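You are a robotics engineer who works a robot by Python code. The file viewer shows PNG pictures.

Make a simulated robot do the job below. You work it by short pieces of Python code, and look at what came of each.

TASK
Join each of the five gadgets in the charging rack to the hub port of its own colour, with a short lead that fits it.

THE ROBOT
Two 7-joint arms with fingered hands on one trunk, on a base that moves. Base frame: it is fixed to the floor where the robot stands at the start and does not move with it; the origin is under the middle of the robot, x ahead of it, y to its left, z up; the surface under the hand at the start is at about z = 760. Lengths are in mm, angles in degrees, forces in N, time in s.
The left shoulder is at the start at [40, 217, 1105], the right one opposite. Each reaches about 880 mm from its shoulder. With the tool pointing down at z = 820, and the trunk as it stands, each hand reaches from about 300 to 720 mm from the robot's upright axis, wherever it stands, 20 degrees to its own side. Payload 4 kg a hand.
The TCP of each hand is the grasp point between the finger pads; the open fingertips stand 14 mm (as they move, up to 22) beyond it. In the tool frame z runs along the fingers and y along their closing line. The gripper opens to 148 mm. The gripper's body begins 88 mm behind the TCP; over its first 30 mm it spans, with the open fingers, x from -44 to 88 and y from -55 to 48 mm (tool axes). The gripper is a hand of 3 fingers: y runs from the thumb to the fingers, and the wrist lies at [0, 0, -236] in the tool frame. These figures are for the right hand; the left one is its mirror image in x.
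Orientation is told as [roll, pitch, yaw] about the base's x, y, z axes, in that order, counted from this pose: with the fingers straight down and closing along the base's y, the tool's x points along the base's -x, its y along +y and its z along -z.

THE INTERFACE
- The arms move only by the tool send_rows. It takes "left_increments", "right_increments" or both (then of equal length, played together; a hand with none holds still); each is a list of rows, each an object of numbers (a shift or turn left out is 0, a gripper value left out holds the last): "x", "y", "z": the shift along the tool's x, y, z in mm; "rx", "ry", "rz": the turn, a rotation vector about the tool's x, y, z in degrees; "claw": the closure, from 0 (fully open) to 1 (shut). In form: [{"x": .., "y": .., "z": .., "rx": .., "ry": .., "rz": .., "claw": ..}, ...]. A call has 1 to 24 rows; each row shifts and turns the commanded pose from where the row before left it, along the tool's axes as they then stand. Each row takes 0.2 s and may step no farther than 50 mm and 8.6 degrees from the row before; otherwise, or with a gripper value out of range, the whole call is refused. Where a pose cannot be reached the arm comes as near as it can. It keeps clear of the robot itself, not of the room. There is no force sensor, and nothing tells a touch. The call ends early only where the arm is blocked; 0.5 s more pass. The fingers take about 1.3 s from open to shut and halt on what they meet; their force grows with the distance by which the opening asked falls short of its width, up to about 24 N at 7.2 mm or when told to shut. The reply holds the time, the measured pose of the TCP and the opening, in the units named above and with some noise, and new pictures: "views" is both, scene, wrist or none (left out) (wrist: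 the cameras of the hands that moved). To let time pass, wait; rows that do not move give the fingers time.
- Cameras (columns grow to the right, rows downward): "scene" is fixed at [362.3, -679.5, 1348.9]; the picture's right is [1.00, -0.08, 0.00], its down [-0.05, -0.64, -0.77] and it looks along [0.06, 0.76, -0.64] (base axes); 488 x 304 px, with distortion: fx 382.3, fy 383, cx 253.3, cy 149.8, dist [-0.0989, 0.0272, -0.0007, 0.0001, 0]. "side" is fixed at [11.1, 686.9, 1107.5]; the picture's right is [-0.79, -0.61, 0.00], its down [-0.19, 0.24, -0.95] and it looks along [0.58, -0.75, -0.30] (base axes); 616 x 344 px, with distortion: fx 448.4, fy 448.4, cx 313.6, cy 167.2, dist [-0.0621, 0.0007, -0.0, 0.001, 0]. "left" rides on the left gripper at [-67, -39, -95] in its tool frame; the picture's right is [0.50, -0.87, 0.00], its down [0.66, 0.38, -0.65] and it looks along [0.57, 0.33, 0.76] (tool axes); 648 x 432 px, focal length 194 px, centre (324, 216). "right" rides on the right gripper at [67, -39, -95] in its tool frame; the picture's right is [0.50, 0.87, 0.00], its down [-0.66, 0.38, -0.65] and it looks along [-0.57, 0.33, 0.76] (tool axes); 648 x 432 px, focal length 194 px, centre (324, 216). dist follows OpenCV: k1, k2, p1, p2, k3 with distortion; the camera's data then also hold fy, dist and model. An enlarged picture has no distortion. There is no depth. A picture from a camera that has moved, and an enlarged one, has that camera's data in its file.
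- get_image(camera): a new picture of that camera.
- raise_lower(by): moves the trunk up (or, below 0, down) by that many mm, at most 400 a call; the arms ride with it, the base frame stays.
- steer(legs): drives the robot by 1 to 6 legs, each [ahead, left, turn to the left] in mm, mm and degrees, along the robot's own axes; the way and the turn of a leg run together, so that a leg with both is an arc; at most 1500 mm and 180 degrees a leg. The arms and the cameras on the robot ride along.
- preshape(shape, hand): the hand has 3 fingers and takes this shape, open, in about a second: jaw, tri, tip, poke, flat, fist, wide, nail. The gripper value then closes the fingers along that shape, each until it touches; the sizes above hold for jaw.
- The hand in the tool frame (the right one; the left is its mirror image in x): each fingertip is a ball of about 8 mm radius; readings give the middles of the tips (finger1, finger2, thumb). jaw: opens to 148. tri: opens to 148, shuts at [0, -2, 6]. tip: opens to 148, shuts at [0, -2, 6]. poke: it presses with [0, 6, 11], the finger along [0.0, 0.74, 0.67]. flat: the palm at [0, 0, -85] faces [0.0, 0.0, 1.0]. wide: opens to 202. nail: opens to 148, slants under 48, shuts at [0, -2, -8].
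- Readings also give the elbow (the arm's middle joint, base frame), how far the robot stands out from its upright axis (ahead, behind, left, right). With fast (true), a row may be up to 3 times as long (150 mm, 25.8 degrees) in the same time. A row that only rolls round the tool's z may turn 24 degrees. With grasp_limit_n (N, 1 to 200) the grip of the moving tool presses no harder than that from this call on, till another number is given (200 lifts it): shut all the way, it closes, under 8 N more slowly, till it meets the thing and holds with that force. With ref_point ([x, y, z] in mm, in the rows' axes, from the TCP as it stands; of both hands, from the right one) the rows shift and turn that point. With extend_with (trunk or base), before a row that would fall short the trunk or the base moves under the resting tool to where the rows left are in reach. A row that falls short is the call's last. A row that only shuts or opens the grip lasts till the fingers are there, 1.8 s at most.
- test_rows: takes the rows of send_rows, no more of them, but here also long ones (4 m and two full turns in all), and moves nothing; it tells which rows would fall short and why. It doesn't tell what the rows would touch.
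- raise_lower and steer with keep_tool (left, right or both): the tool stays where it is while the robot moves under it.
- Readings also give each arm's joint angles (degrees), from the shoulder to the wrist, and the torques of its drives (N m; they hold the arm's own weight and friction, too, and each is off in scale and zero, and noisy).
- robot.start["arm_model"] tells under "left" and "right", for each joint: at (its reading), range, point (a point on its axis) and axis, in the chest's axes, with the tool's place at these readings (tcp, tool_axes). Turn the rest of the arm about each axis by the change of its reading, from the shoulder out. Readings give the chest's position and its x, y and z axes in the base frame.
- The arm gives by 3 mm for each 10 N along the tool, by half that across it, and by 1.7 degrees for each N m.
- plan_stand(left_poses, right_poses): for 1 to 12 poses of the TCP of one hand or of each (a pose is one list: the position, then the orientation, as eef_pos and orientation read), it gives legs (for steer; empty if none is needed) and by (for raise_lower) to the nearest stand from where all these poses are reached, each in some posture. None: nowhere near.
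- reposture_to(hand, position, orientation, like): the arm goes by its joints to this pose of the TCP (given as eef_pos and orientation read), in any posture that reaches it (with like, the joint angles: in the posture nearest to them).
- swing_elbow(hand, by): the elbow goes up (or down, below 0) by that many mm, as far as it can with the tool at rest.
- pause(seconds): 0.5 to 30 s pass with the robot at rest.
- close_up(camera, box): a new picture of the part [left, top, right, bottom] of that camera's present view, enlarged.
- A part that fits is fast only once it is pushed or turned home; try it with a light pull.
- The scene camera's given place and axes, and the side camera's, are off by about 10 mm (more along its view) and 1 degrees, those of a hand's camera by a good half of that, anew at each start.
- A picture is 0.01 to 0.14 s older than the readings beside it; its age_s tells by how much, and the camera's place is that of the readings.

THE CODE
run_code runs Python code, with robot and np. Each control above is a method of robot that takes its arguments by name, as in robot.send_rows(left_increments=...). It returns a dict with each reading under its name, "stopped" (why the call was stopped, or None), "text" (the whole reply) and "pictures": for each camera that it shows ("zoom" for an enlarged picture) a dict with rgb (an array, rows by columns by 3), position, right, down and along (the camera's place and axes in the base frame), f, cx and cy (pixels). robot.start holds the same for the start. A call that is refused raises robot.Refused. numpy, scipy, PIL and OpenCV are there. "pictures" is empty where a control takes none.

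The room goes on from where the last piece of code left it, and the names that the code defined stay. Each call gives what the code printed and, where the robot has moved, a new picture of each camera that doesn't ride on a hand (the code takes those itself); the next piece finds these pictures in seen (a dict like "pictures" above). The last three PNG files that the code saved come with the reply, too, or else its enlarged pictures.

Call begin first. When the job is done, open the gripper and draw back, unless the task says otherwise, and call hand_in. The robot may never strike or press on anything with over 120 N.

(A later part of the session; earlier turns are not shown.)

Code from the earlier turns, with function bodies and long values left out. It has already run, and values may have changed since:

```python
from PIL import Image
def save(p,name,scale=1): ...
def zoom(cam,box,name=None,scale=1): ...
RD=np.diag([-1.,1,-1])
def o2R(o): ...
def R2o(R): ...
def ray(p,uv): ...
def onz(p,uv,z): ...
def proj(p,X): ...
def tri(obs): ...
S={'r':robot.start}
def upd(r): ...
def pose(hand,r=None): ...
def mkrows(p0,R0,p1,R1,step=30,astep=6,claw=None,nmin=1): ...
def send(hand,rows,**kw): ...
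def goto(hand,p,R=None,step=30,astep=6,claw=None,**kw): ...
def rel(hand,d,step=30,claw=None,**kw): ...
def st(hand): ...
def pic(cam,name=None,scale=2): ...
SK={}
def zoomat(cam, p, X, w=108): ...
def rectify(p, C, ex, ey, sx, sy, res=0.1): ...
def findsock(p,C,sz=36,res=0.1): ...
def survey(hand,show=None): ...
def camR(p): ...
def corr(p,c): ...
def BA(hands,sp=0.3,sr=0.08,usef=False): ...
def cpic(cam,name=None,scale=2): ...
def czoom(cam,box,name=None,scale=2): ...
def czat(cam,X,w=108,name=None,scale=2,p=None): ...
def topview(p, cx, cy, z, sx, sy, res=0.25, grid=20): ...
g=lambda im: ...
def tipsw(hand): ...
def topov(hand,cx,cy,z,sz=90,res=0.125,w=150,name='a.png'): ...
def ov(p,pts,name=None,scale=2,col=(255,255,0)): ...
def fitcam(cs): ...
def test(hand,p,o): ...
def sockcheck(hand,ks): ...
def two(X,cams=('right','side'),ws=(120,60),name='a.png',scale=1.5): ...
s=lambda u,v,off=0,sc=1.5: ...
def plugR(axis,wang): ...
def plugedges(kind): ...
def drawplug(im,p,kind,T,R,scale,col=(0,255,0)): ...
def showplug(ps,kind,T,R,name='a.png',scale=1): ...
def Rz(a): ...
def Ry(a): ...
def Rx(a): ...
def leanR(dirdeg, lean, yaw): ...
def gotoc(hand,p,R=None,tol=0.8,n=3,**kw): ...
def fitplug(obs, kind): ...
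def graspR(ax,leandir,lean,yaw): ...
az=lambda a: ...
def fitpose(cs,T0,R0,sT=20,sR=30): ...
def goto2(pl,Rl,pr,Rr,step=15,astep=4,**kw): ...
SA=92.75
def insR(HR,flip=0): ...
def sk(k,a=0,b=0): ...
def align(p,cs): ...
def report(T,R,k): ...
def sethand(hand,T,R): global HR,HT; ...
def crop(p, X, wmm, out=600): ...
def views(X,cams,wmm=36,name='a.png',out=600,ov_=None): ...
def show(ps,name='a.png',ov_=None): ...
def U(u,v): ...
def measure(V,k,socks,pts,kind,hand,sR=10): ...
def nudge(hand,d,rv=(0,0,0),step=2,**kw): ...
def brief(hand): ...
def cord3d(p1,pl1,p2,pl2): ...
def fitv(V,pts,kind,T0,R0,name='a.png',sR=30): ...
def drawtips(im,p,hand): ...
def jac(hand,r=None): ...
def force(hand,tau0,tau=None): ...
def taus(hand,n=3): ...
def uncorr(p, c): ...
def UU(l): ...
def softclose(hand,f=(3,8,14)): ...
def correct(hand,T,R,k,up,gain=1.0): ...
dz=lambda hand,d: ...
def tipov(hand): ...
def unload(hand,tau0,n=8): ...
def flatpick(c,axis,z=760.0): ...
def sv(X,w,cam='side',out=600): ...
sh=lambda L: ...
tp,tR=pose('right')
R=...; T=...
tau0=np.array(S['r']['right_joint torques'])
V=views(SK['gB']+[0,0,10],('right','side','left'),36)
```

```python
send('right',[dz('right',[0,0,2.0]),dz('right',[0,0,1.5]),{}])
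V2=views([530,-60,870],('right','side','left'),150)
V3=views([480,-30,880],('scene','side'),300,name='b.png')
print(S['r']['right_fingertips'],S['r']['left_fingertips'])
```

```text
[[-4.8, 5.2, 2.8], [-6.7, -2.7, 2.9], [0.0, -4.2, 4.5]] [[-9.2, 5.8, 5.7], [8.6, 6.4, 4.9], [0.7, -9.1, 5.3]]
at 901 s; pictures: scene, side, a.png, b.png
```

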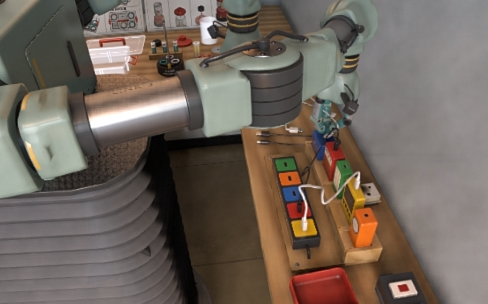

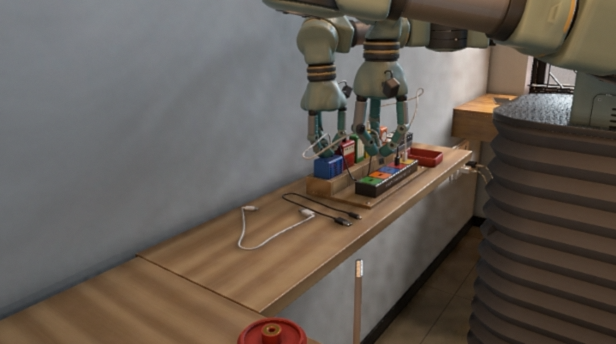

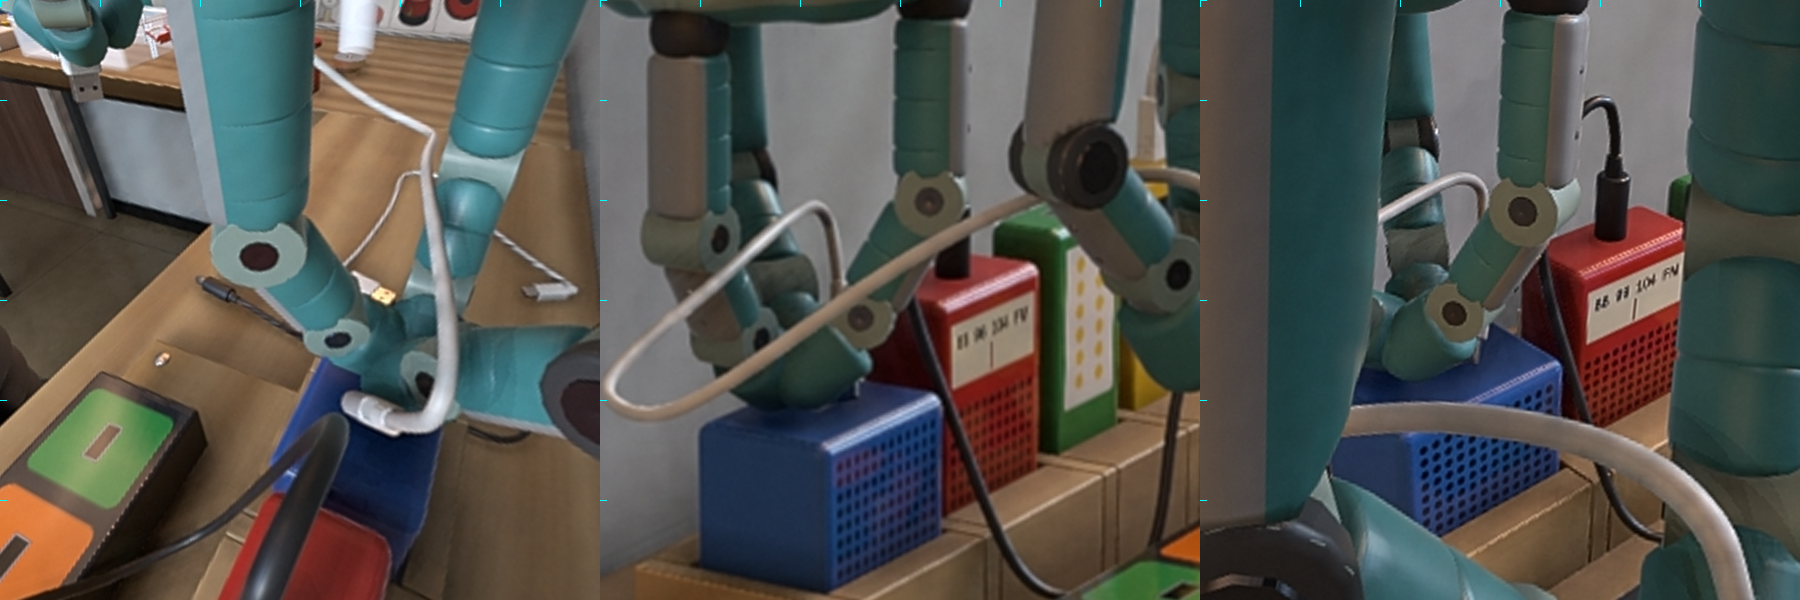

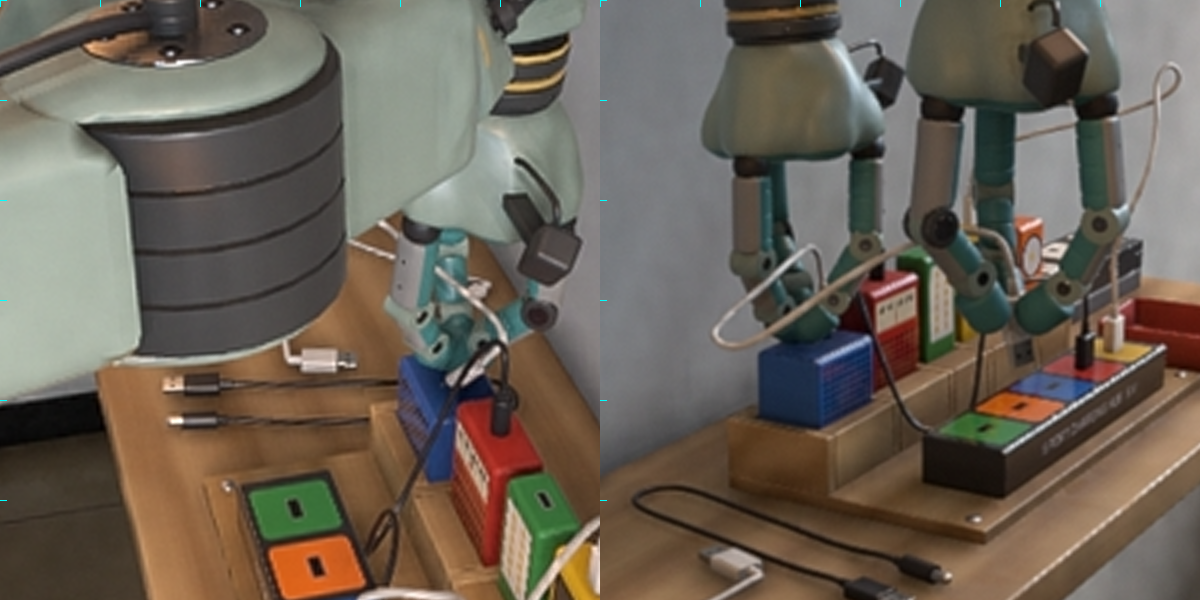

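```python
rel('right',[0,0,6],step=3)
send('right',[{'claw':0.85},{'claw':0.75},{'claw':0.62},{}],grasp_limit_n=15); upd(robot.pause(seconds=0.7))
print(S['r']['right_fingertips'])
V2=views([530,-60,870],('right','side','left'),150,name='b.png')
rel('right',[0,0,55],step=8)
V2=views([530,-60,870],('right','side','left'),150)
```

```text
[[31.7, 18.1, 6.0], [-31.2, 17.9, 5.5], [0.0, -36.5, 6.3]]
at 907 s; pictures: scene, side, b.png, a.png
```

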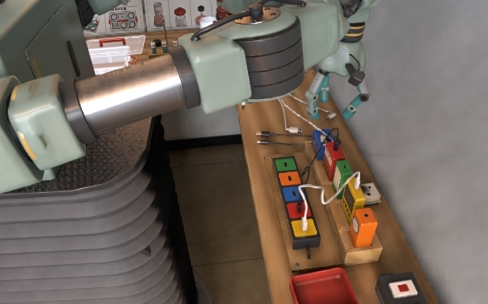

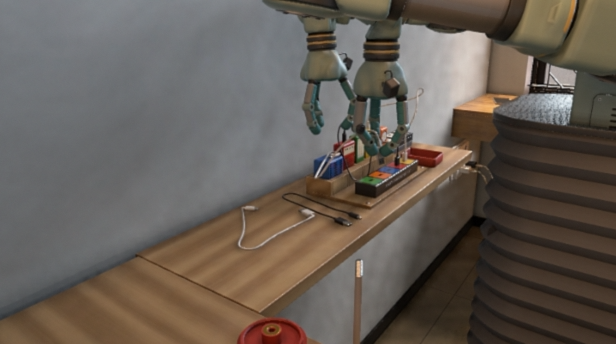

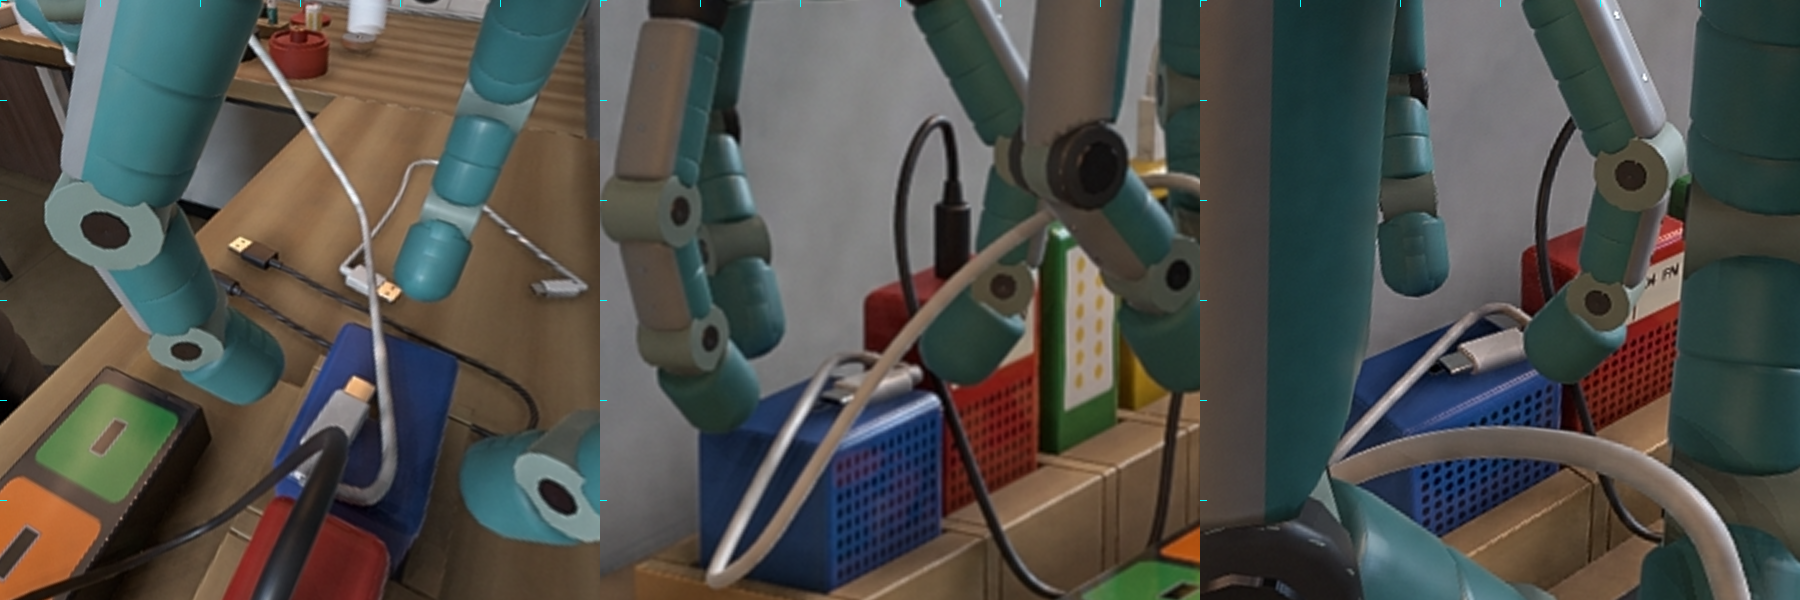

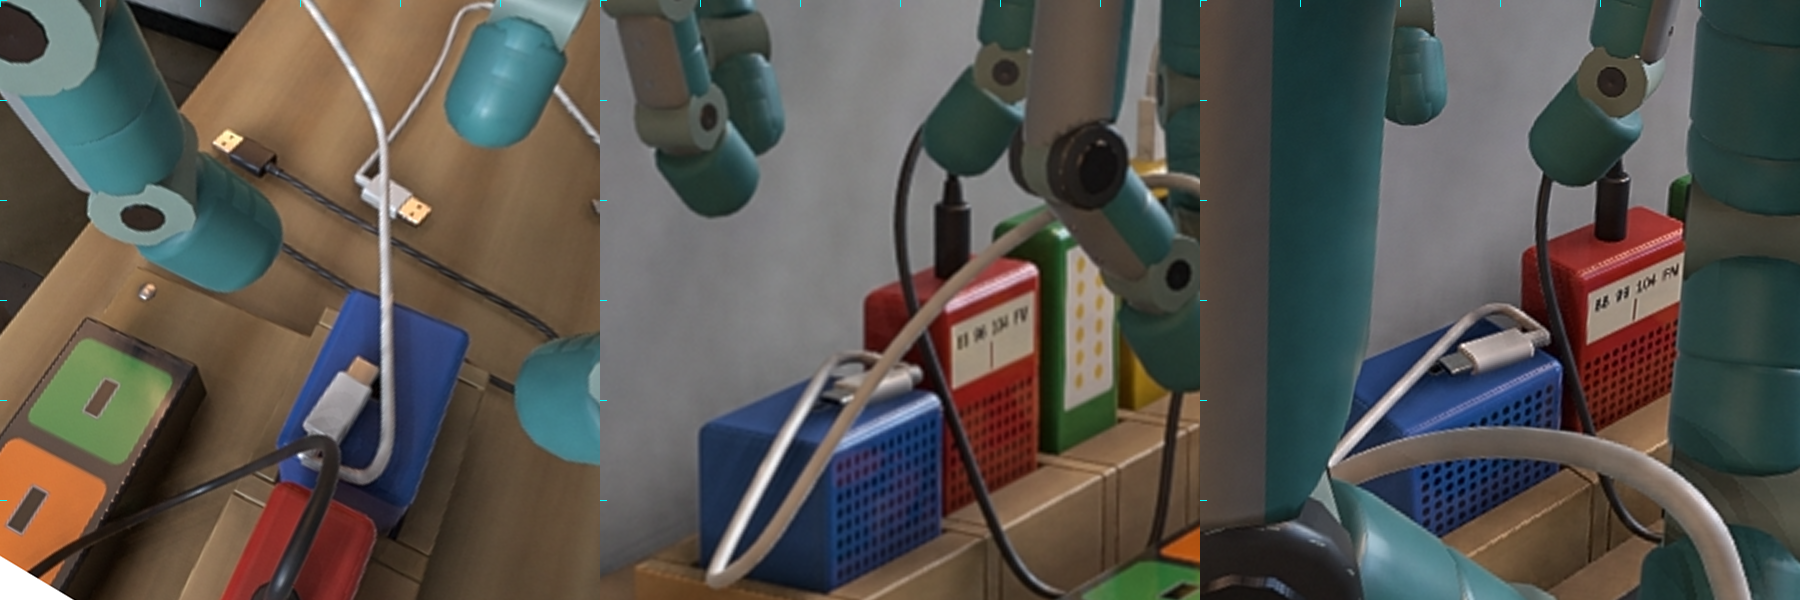

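```python
goto('right',[540,-90,1000],Rz(50)@RD,step=15)
goto('right',[480,-260,1060],leanR(270,10,20),step=25)
print(test('left',np.array([450,50,1240.]),Rz(150)@RD)['text'])
goto('left',[430,10,1010],Rz(150)@RD,step=8); a=sv([500,-20,930],300)
goto('left',[460,10,1130],Rz(150)@RD,step=8); b=sv([500,-20,930],300)
goto('left',[455,50,1240],Rz(150)@RD,step=8); upd(robot.pause(seconds=1)); c=sv([500,20,950],300)
show([a,b,c]); print(S['r']['left_gripper_width'],S['r']['left_fingertips'])
```

```text
every row is in reach
left fingertips at the last pose, as now bent (base frame): [[438.0, 50.0, 1234.0], [454.0, 41.0, 1235.0], [454.0, 58.0, 1234.0]]
9.1 [[-9.6, 6.7, 5.3], [9.0, 6.3, 4.3], [-0.6, -8.7, 5.5]]
at 924 s; pictures: scene, side, a.png
```

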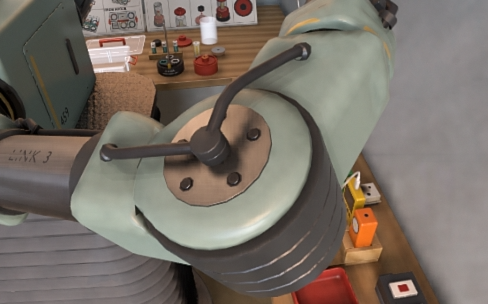

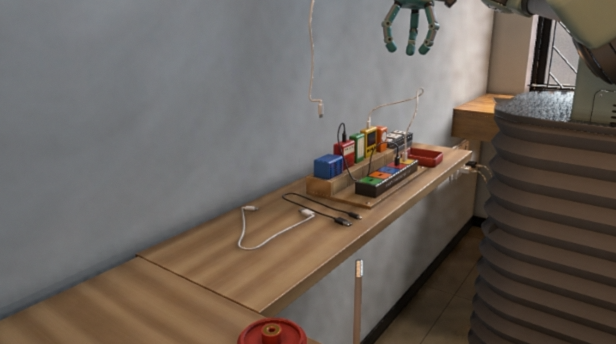

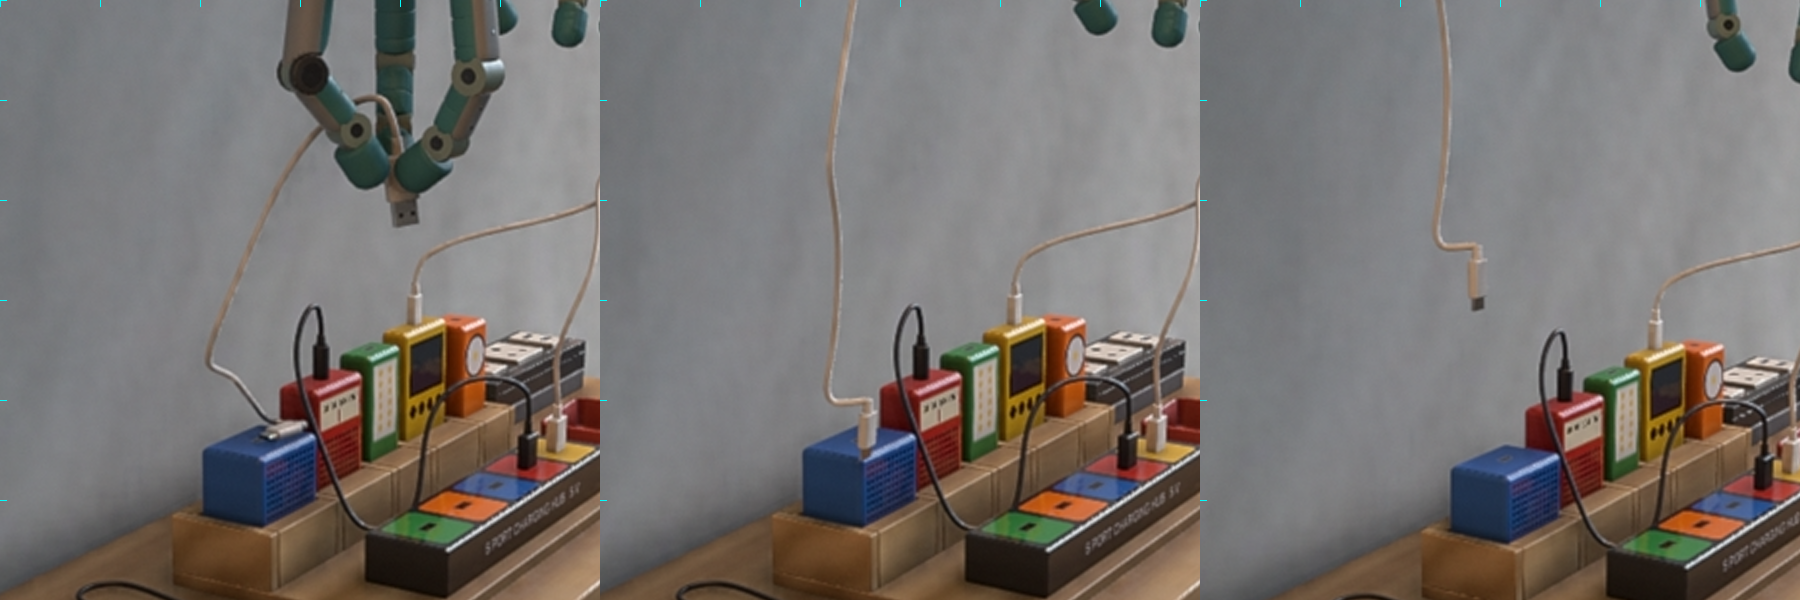

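```python
goto('right',[480,-90,1010],leanR(270,20,20),claw=0.5)
upd(robot.pause(seconds=0.5))
V=views([495,30,975],('side','right','left'),100)
```

```text
at 926 s; pictures: scene, side, a.png
```

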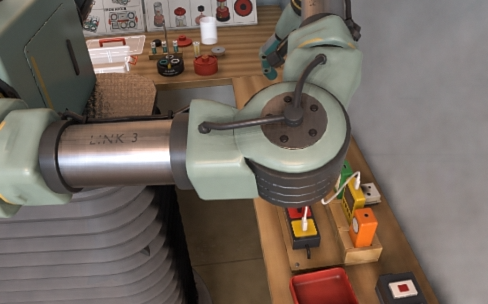

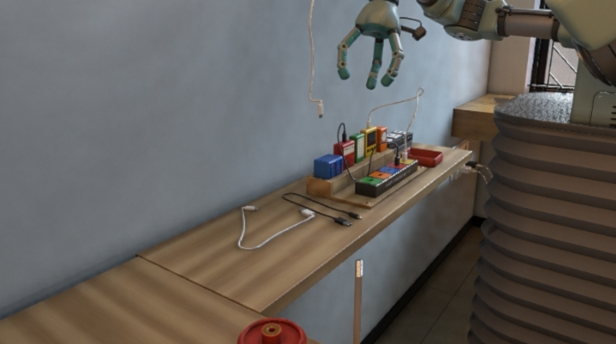

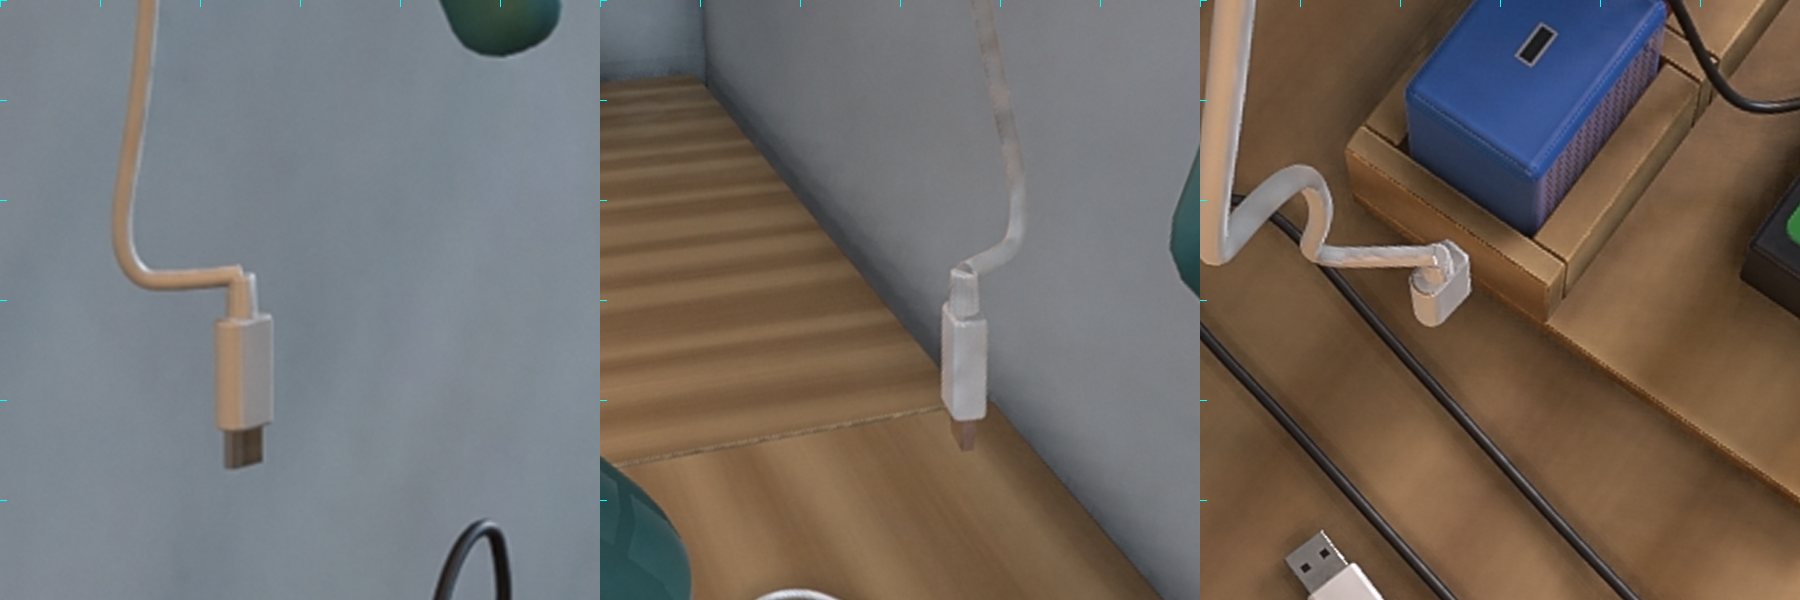

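```python
T,R=fitv(V,[(224,466,(4.15,1.25,0)),(233,469,(4.15,-1.25,0)),(263,461,(-4.15,-1.25,0)),(243,273,(0,0,-31.6)),(963,450,(-4.15,-1.25,0)),(974,449,(-4.15,1.25,0)),(964,268,(0,0,-31.6)),(1433,265,(0,0,-31.6))],'C',np.array([504,28,950.]),plugR([0,0,-1],88),name='b.png')
w=np.degrees(np.arctan2(R[1,0],R[0,0]))
Rg=leanR(246,20,w-24); ball=T-17*R[:,2]; pg=ball-6*Rg[:,2]
print(test('right',pg,Rg)['text'])
goto('right',pg+65*az(240)+[0,0,10],Rg,step=15,claw=0.6)
gotoc('right',pg,Rg,step=8)
send('right',[{'claw':0.72}]); upd(robot.pause(seconds=0.5))
print(pose('right')[0],pg,S['r']['right_joint angles'])
V=views(ball,('side','right','left'),70,ov_=tipov('right'))
```

```text
res mm [-0.28 -0.02  0.21 -0.25  0.09 -0.6  -1.03  0.87 -0.28 -0.18  0.14 -0.37 -0.35  0.61  0.78 -0.39]
tip [506.41  30.72 946.25] axis [-0.01 -0.04 -1.  ] width az 90.3
every row is in reach
right fingertips at the last pose, as now bent (base frame): [[472.0, 8.0, 951.0], [501.0, 74.0, 977.0], [548.0, 14.0, 964.0]]
[504.5  30.6 969.4] [505.68  29.58 968.87] [94.3, -4.6, -79.1, 77.0, -123.9, 98.4, 75.8]
at 934 s; pictures: scene, side, b.png, a.png
```

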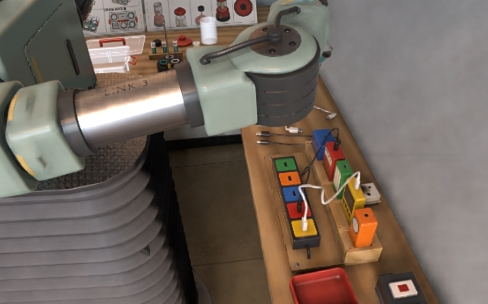

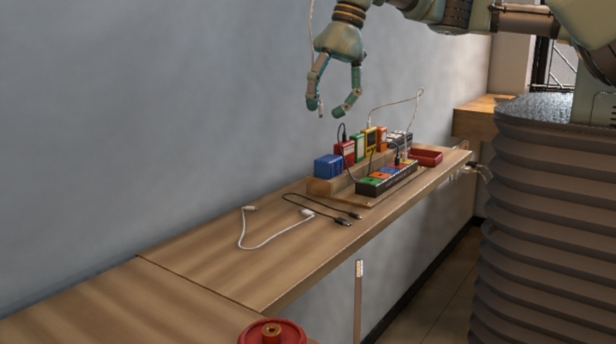

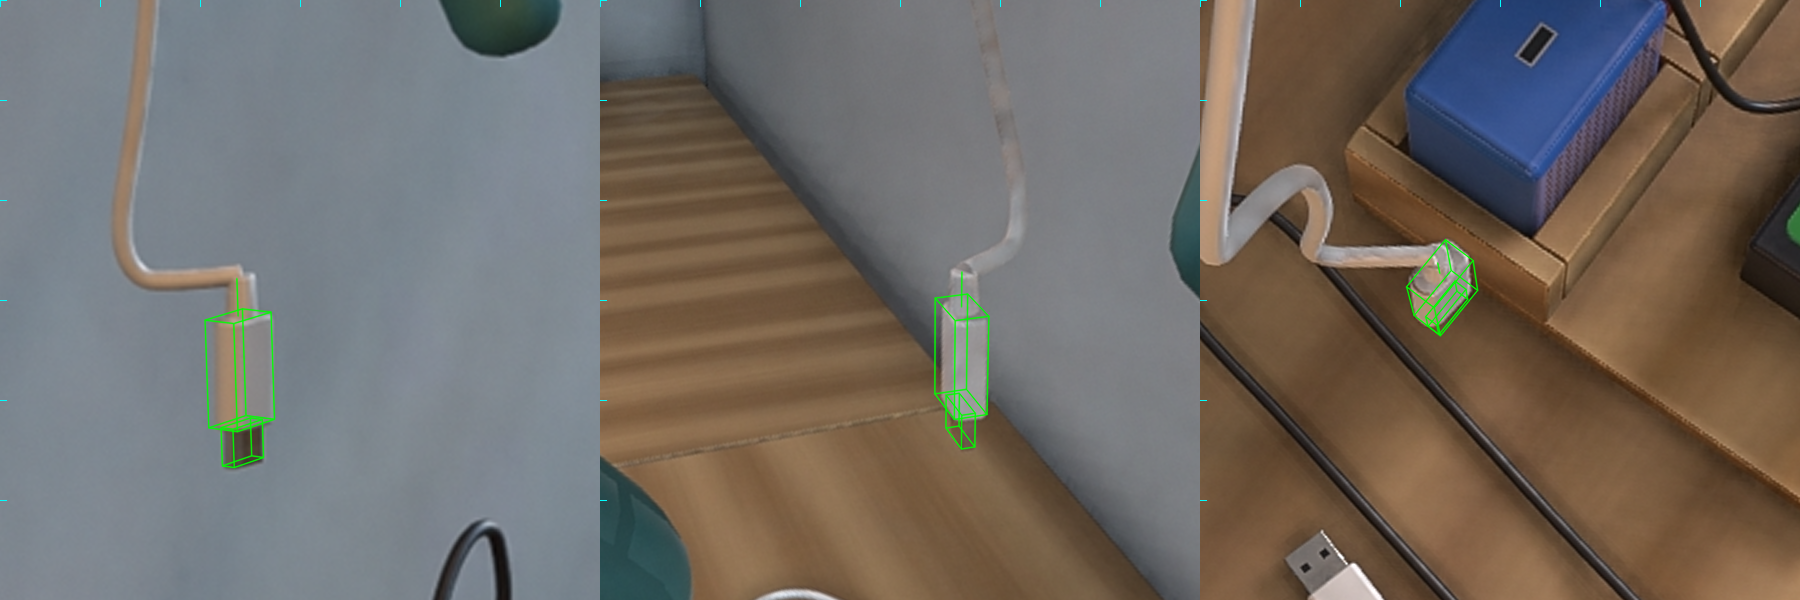

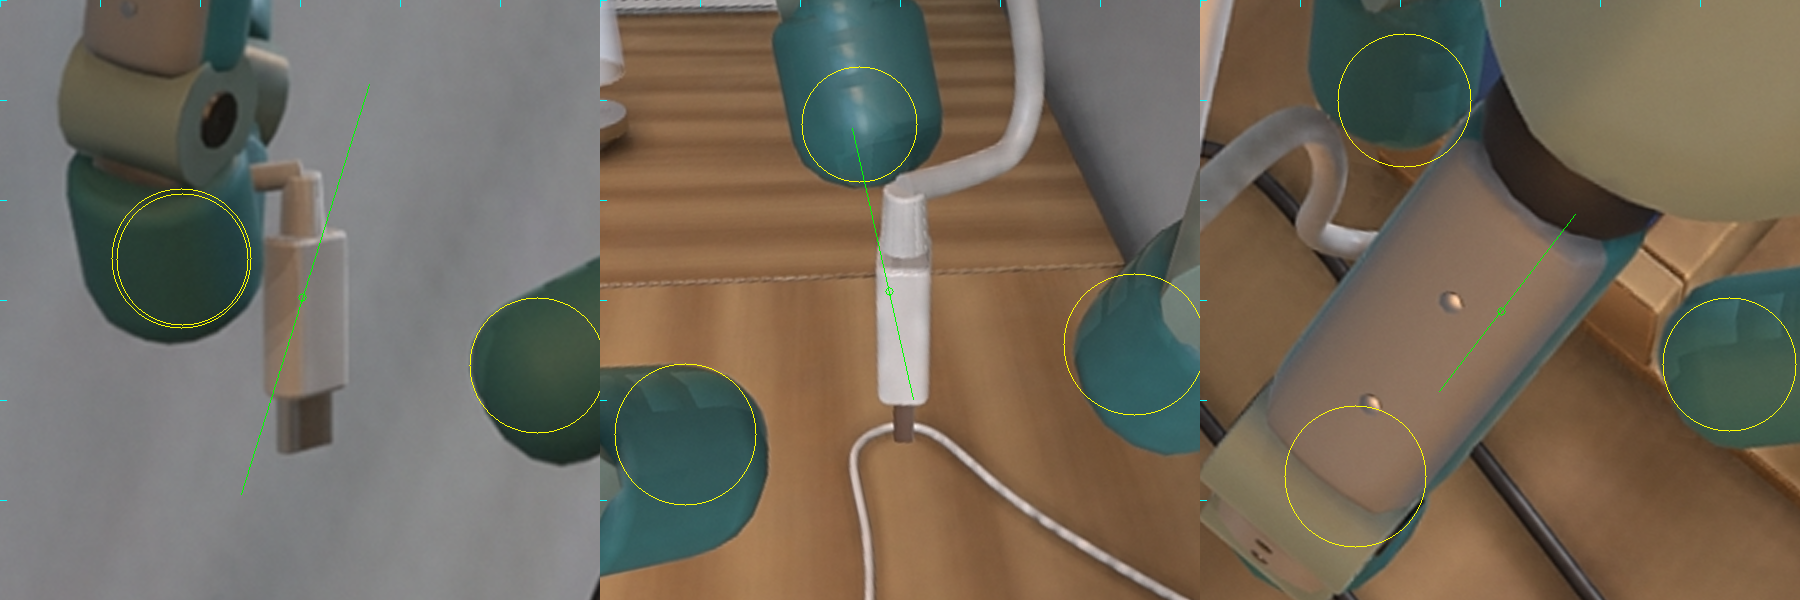

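```python
rel('right',[1.4,-0.5,-0.3])
send('right',[{'claw':0.75},{'claw':0.78},{'claw':0.81},{'claw':0.85},{'claw':0.89}]); upd(robot.pause(seconds=0.7)); print(S['r']['right_gripper_width'],S['r']['right_fingertips'])
send('right',[{'claw':0.93}],grasp_limit_n=3); upd(robot.pause(seconds=0.5)); print(S['r']['right_gripper_width'],S['r']['right_fingertips'])
V=views(ball,('side','right'),50,ov_=tipov('right'),name='b.png')
send('right',[{'claw':0.97}],grasp_limit_n=4); upd(robot.pause(seconds=0.5)); print(S['r']['right_gripper_width'],S['r']['right_fingertips'])
V=views(ball,('side','right'),50,ov_=tipov('right'))
```

```text
17.4 [[13.4, 8.4, 6.4], [-14.6, 7.8, 5.0], [-0.3, -16.0, 6.6]]
13.0 [[8.8, 4.6, 4.0], [-11.0, 6.0, 4.4], [0.0, -11.4, 5.0]]
13.0 [[8.8, 4.6, 4.0], [-11.0, 6.0, 4.4], [0.0, -11.4, 5.0]]
at 940 s; pictures: scene, side, b.png, a.png
```

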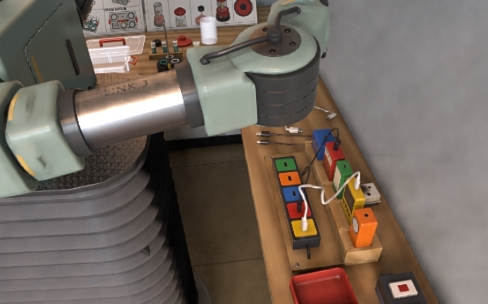

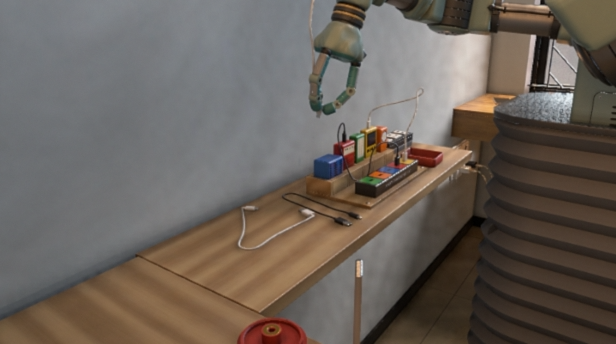

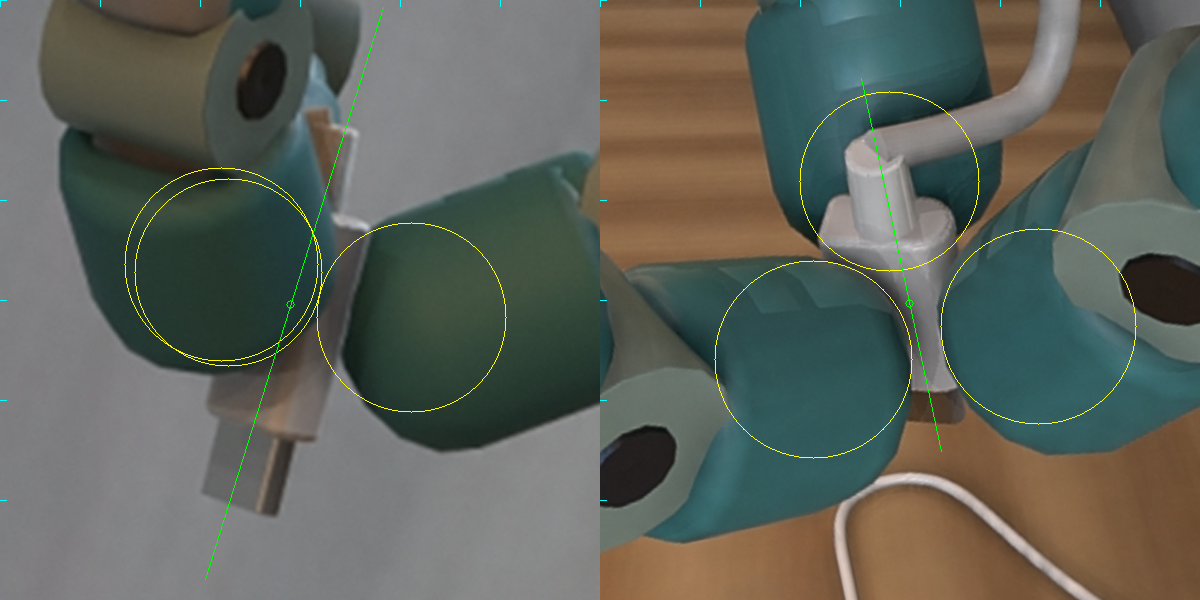

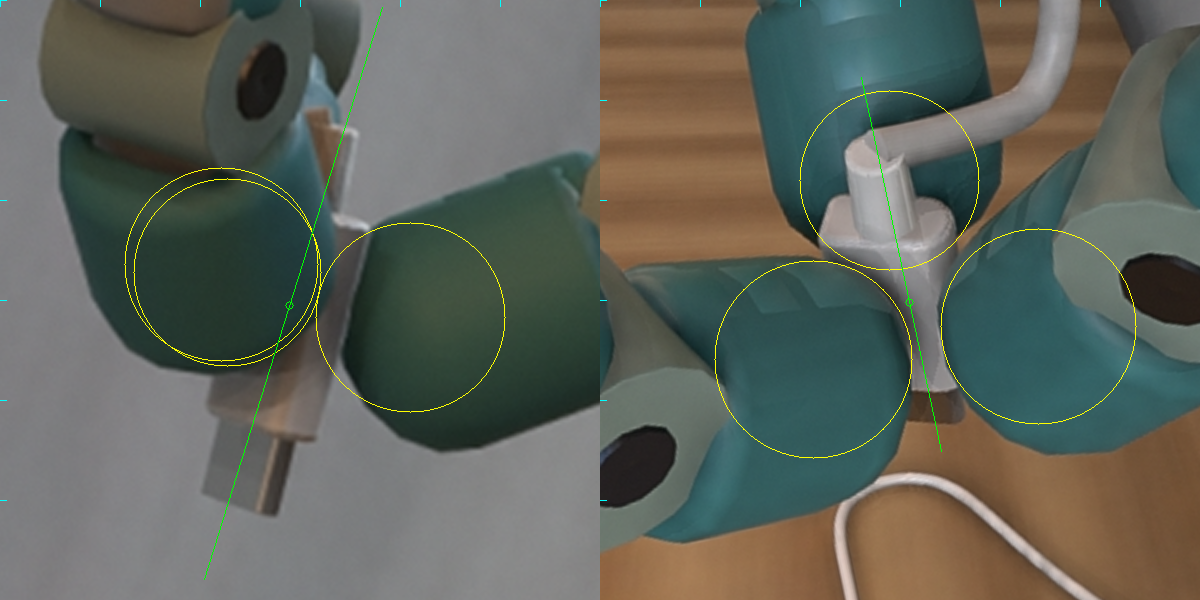

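```python
send('right',[{'claw':0.97},{},{}],grasp_limit_n=8); print(S['r']['right_gripper_width'],S['r']['right_fingertips'])
send('right',[{'claw':0.97},{},{}],grasp_limit_n=14); print(S['r']['right_gripper_width'],S['r']['right_fingertips'])
V=views(ball,('side','right'),50,ov_=tipov('right'))
```

```text
11.2 [[7.9, 4.0, 3.9], [-9.8, 5.3, 3.5], [0.3, -10.5, 4.1]]
10.7 [[7.3, 3.8, 4.0], [-9.2, 4.6, 3.3], [0.2, -7.7, 3.9]]
at 942 s; pictures: scene, side, a.png
```

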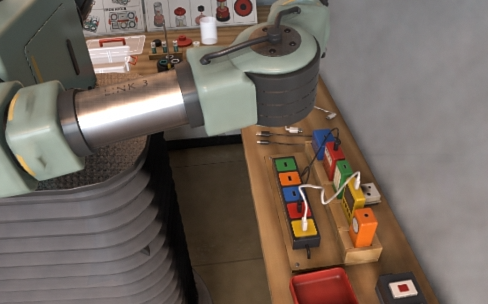

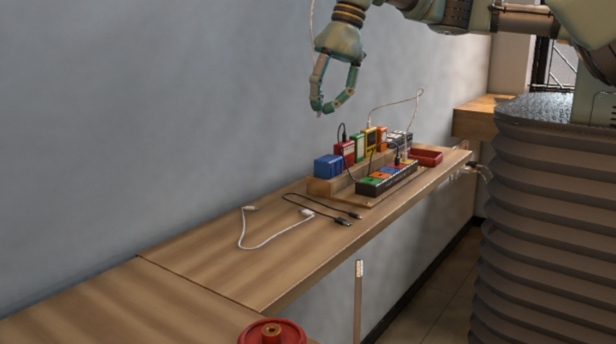

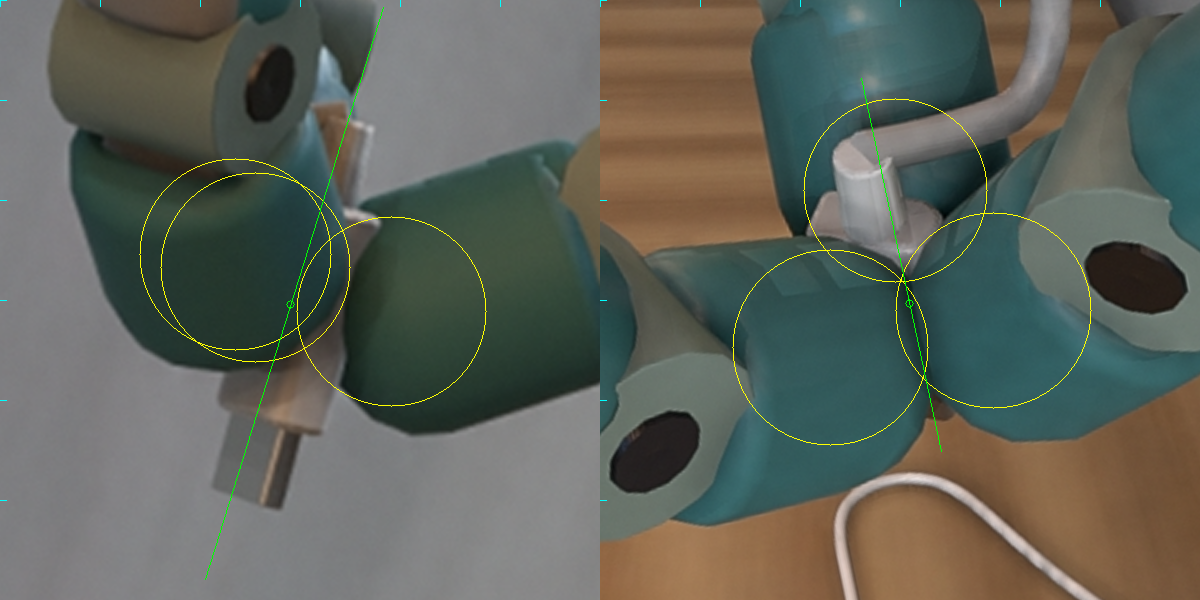

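```python
goto2([410,70,1170],Rz(150)@RD,[535,-45,975],leanR(246,8,100),step=10,astep=4)
goto2([390,40,1030],Rz(155)@RD,[545,-55,965],Rz(145)@RD,step=10,astep=4)
a=sv([480,-20,960],320)
goto2([390,22,905],Rz(160)@RD,[553,-57,935],Rz(182.75)@RD,step=10,astep=4)
b=sv([480,-20,920],320); show([a,b],'b.png')
goto('right',[554,-56.5,880],Rz(182.75)@RD,step=8)
print(S['r']['right_gripper_width'],S['r']['right_fingertips'],S['r']['left_gripper_width'],S['r']['right_joint angles'])
V=views(SK['gB']+[0,0,20],('right','side','left'),60)
```

```text
10.6 [[7.3, 3.8, 4.0], [-9.2, 4.6, 3.3], [0.2, -7.7, 3.9]] 9.2 [97.4, -8.1, -102.3, 55.6, -107.2, 100.3, -61.8]
at 955 s; pictures: scene, side, b.png, a.png
```

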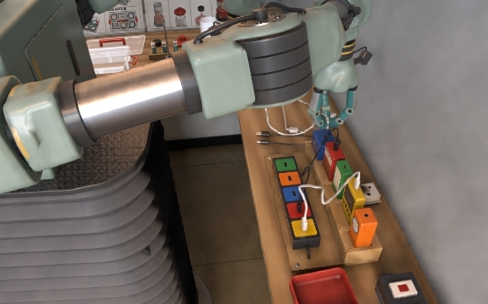

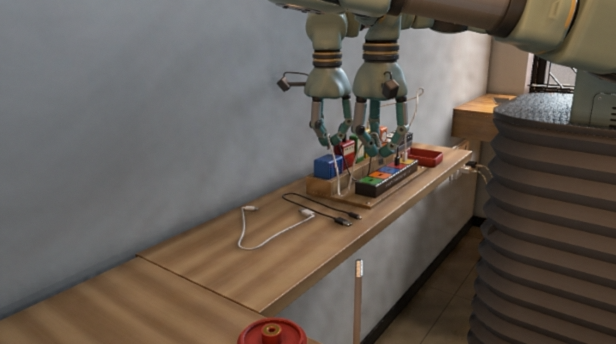

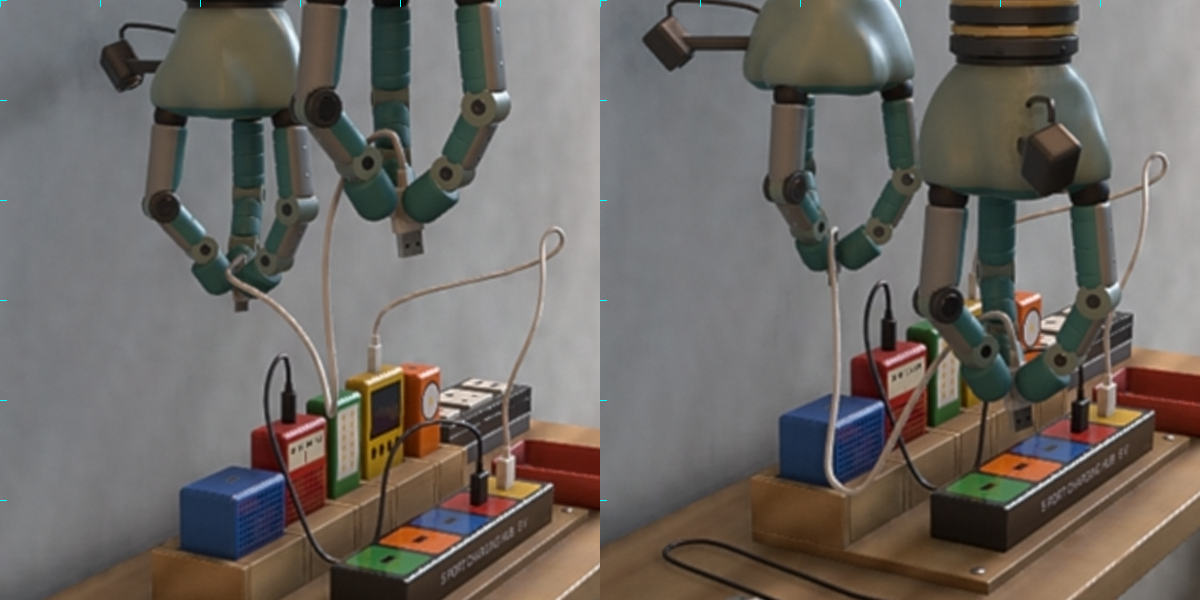

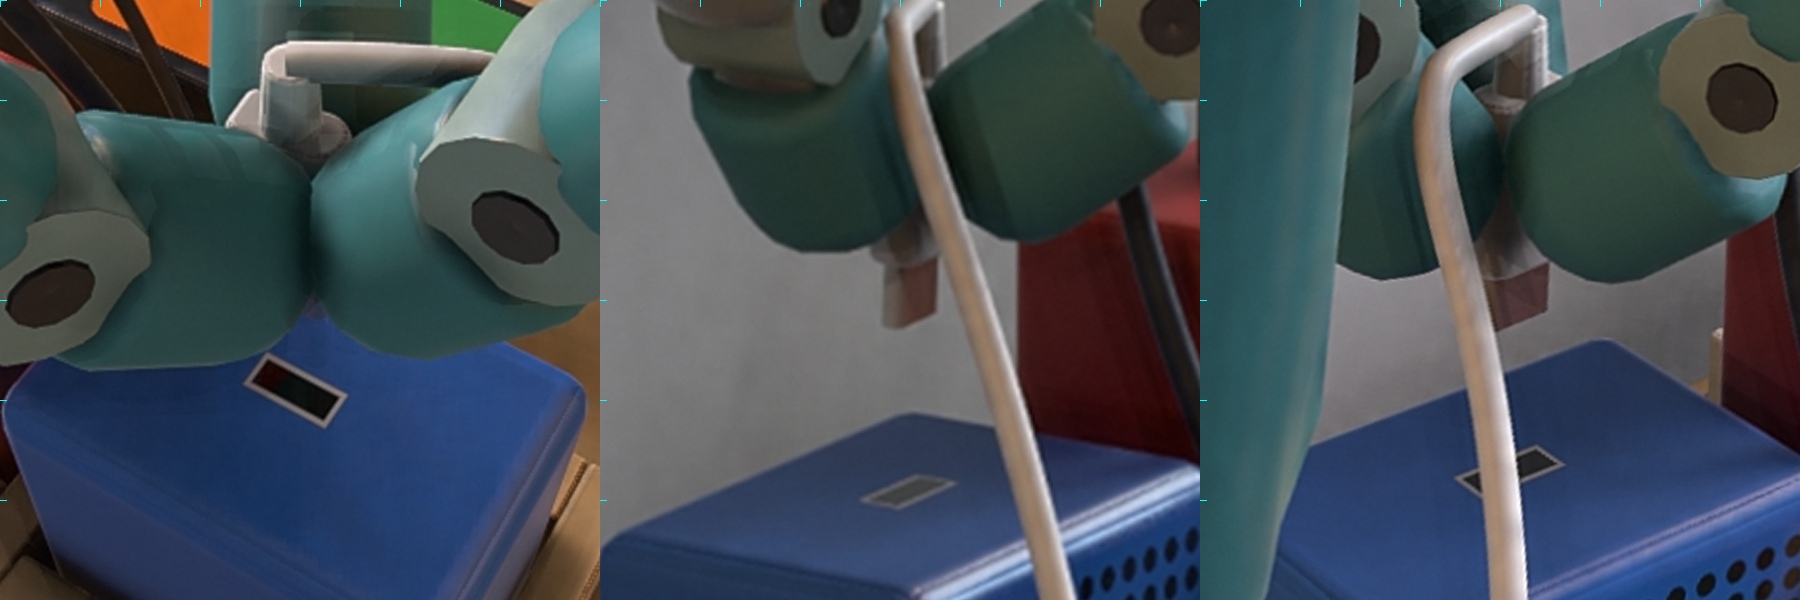

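```python
V=views(SK['gB']+[0,0,20],('right','side','scene'),60)
```

```text
at 955 s; pictures: a.png
```

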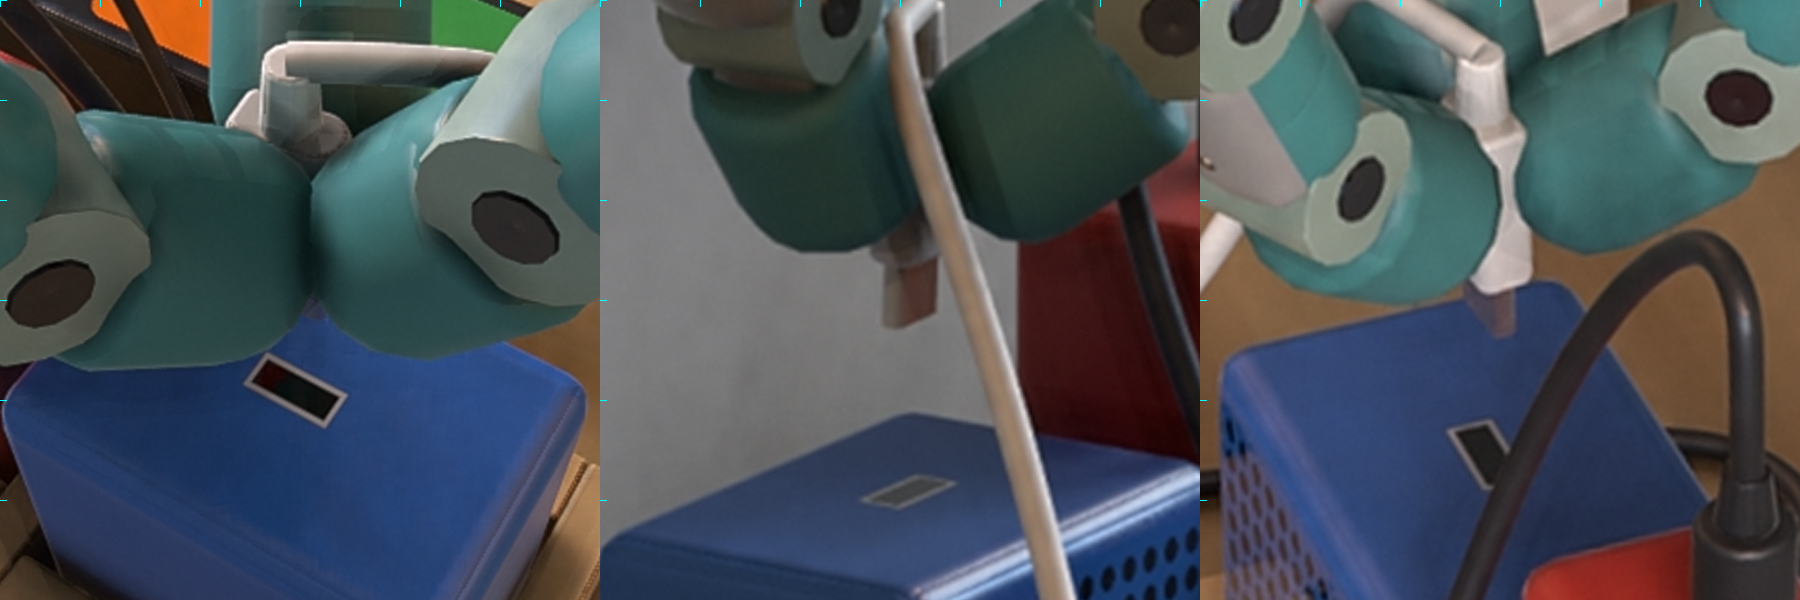

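```python
tp,tR=pose('right'); HT=np.array([0,1.5,24.]); HR=tR.T@plugR([0,0,-1],SA)
T,R=measure(V,'gB',[(296,391),(909,492),(1487.5,454.5)],[(288,68,(0,0,-31.6)),(312,317,(4.15,1.25,0)),(883,324,(4.15,1.25,0)),(897,329,(4.15,-1.25,0)),(936,313,(-4.15,-1.25,0)),(922,8,(0,0,-31.6)),(1494,338,(-4.15,-1.25,0)),(1515,333,(-4.15,1.25,0)),(1466,298,(4.15,-1.25,0)),(1480,60,(0,0,-31.6))],'C','right')
sethand('right',T,R); Image.open('a.png').save('b.png')
correct('right',T,R,'gB',3.5)
V=views(SK['gB']+[0,0,10],('side','left','scene'),36)
```

```text
align [0.45 1.07] res px [-0.  0.]
align [-0.91 -0.04] res px [0. 0.]
align [1.27 0.43] res px [-0. -0.]
res mm [ 0.09  0.    0.55  0.64 -0.39 -0.1   0.33 -0.15  0.81 -0.37  0.16  0.25  0.18  0.29  0.4   0.16 -0.13 -0.35  0.17 -0.08]
tip off: along(y) -0.77 across(x) 0.19 up 18.16 | axis lean y 0.7 x 2.1 | twist 1.3
in hand [ 0.79  3.1  23.07] axis [ 0.05 -0.01  1.  ] width az -91.2
move [ -0.22   0.76 -14.66] turn [-0.73  2.08 -1.3 ]
at 957 s; pictures: scene, side, b.png, a.png
```

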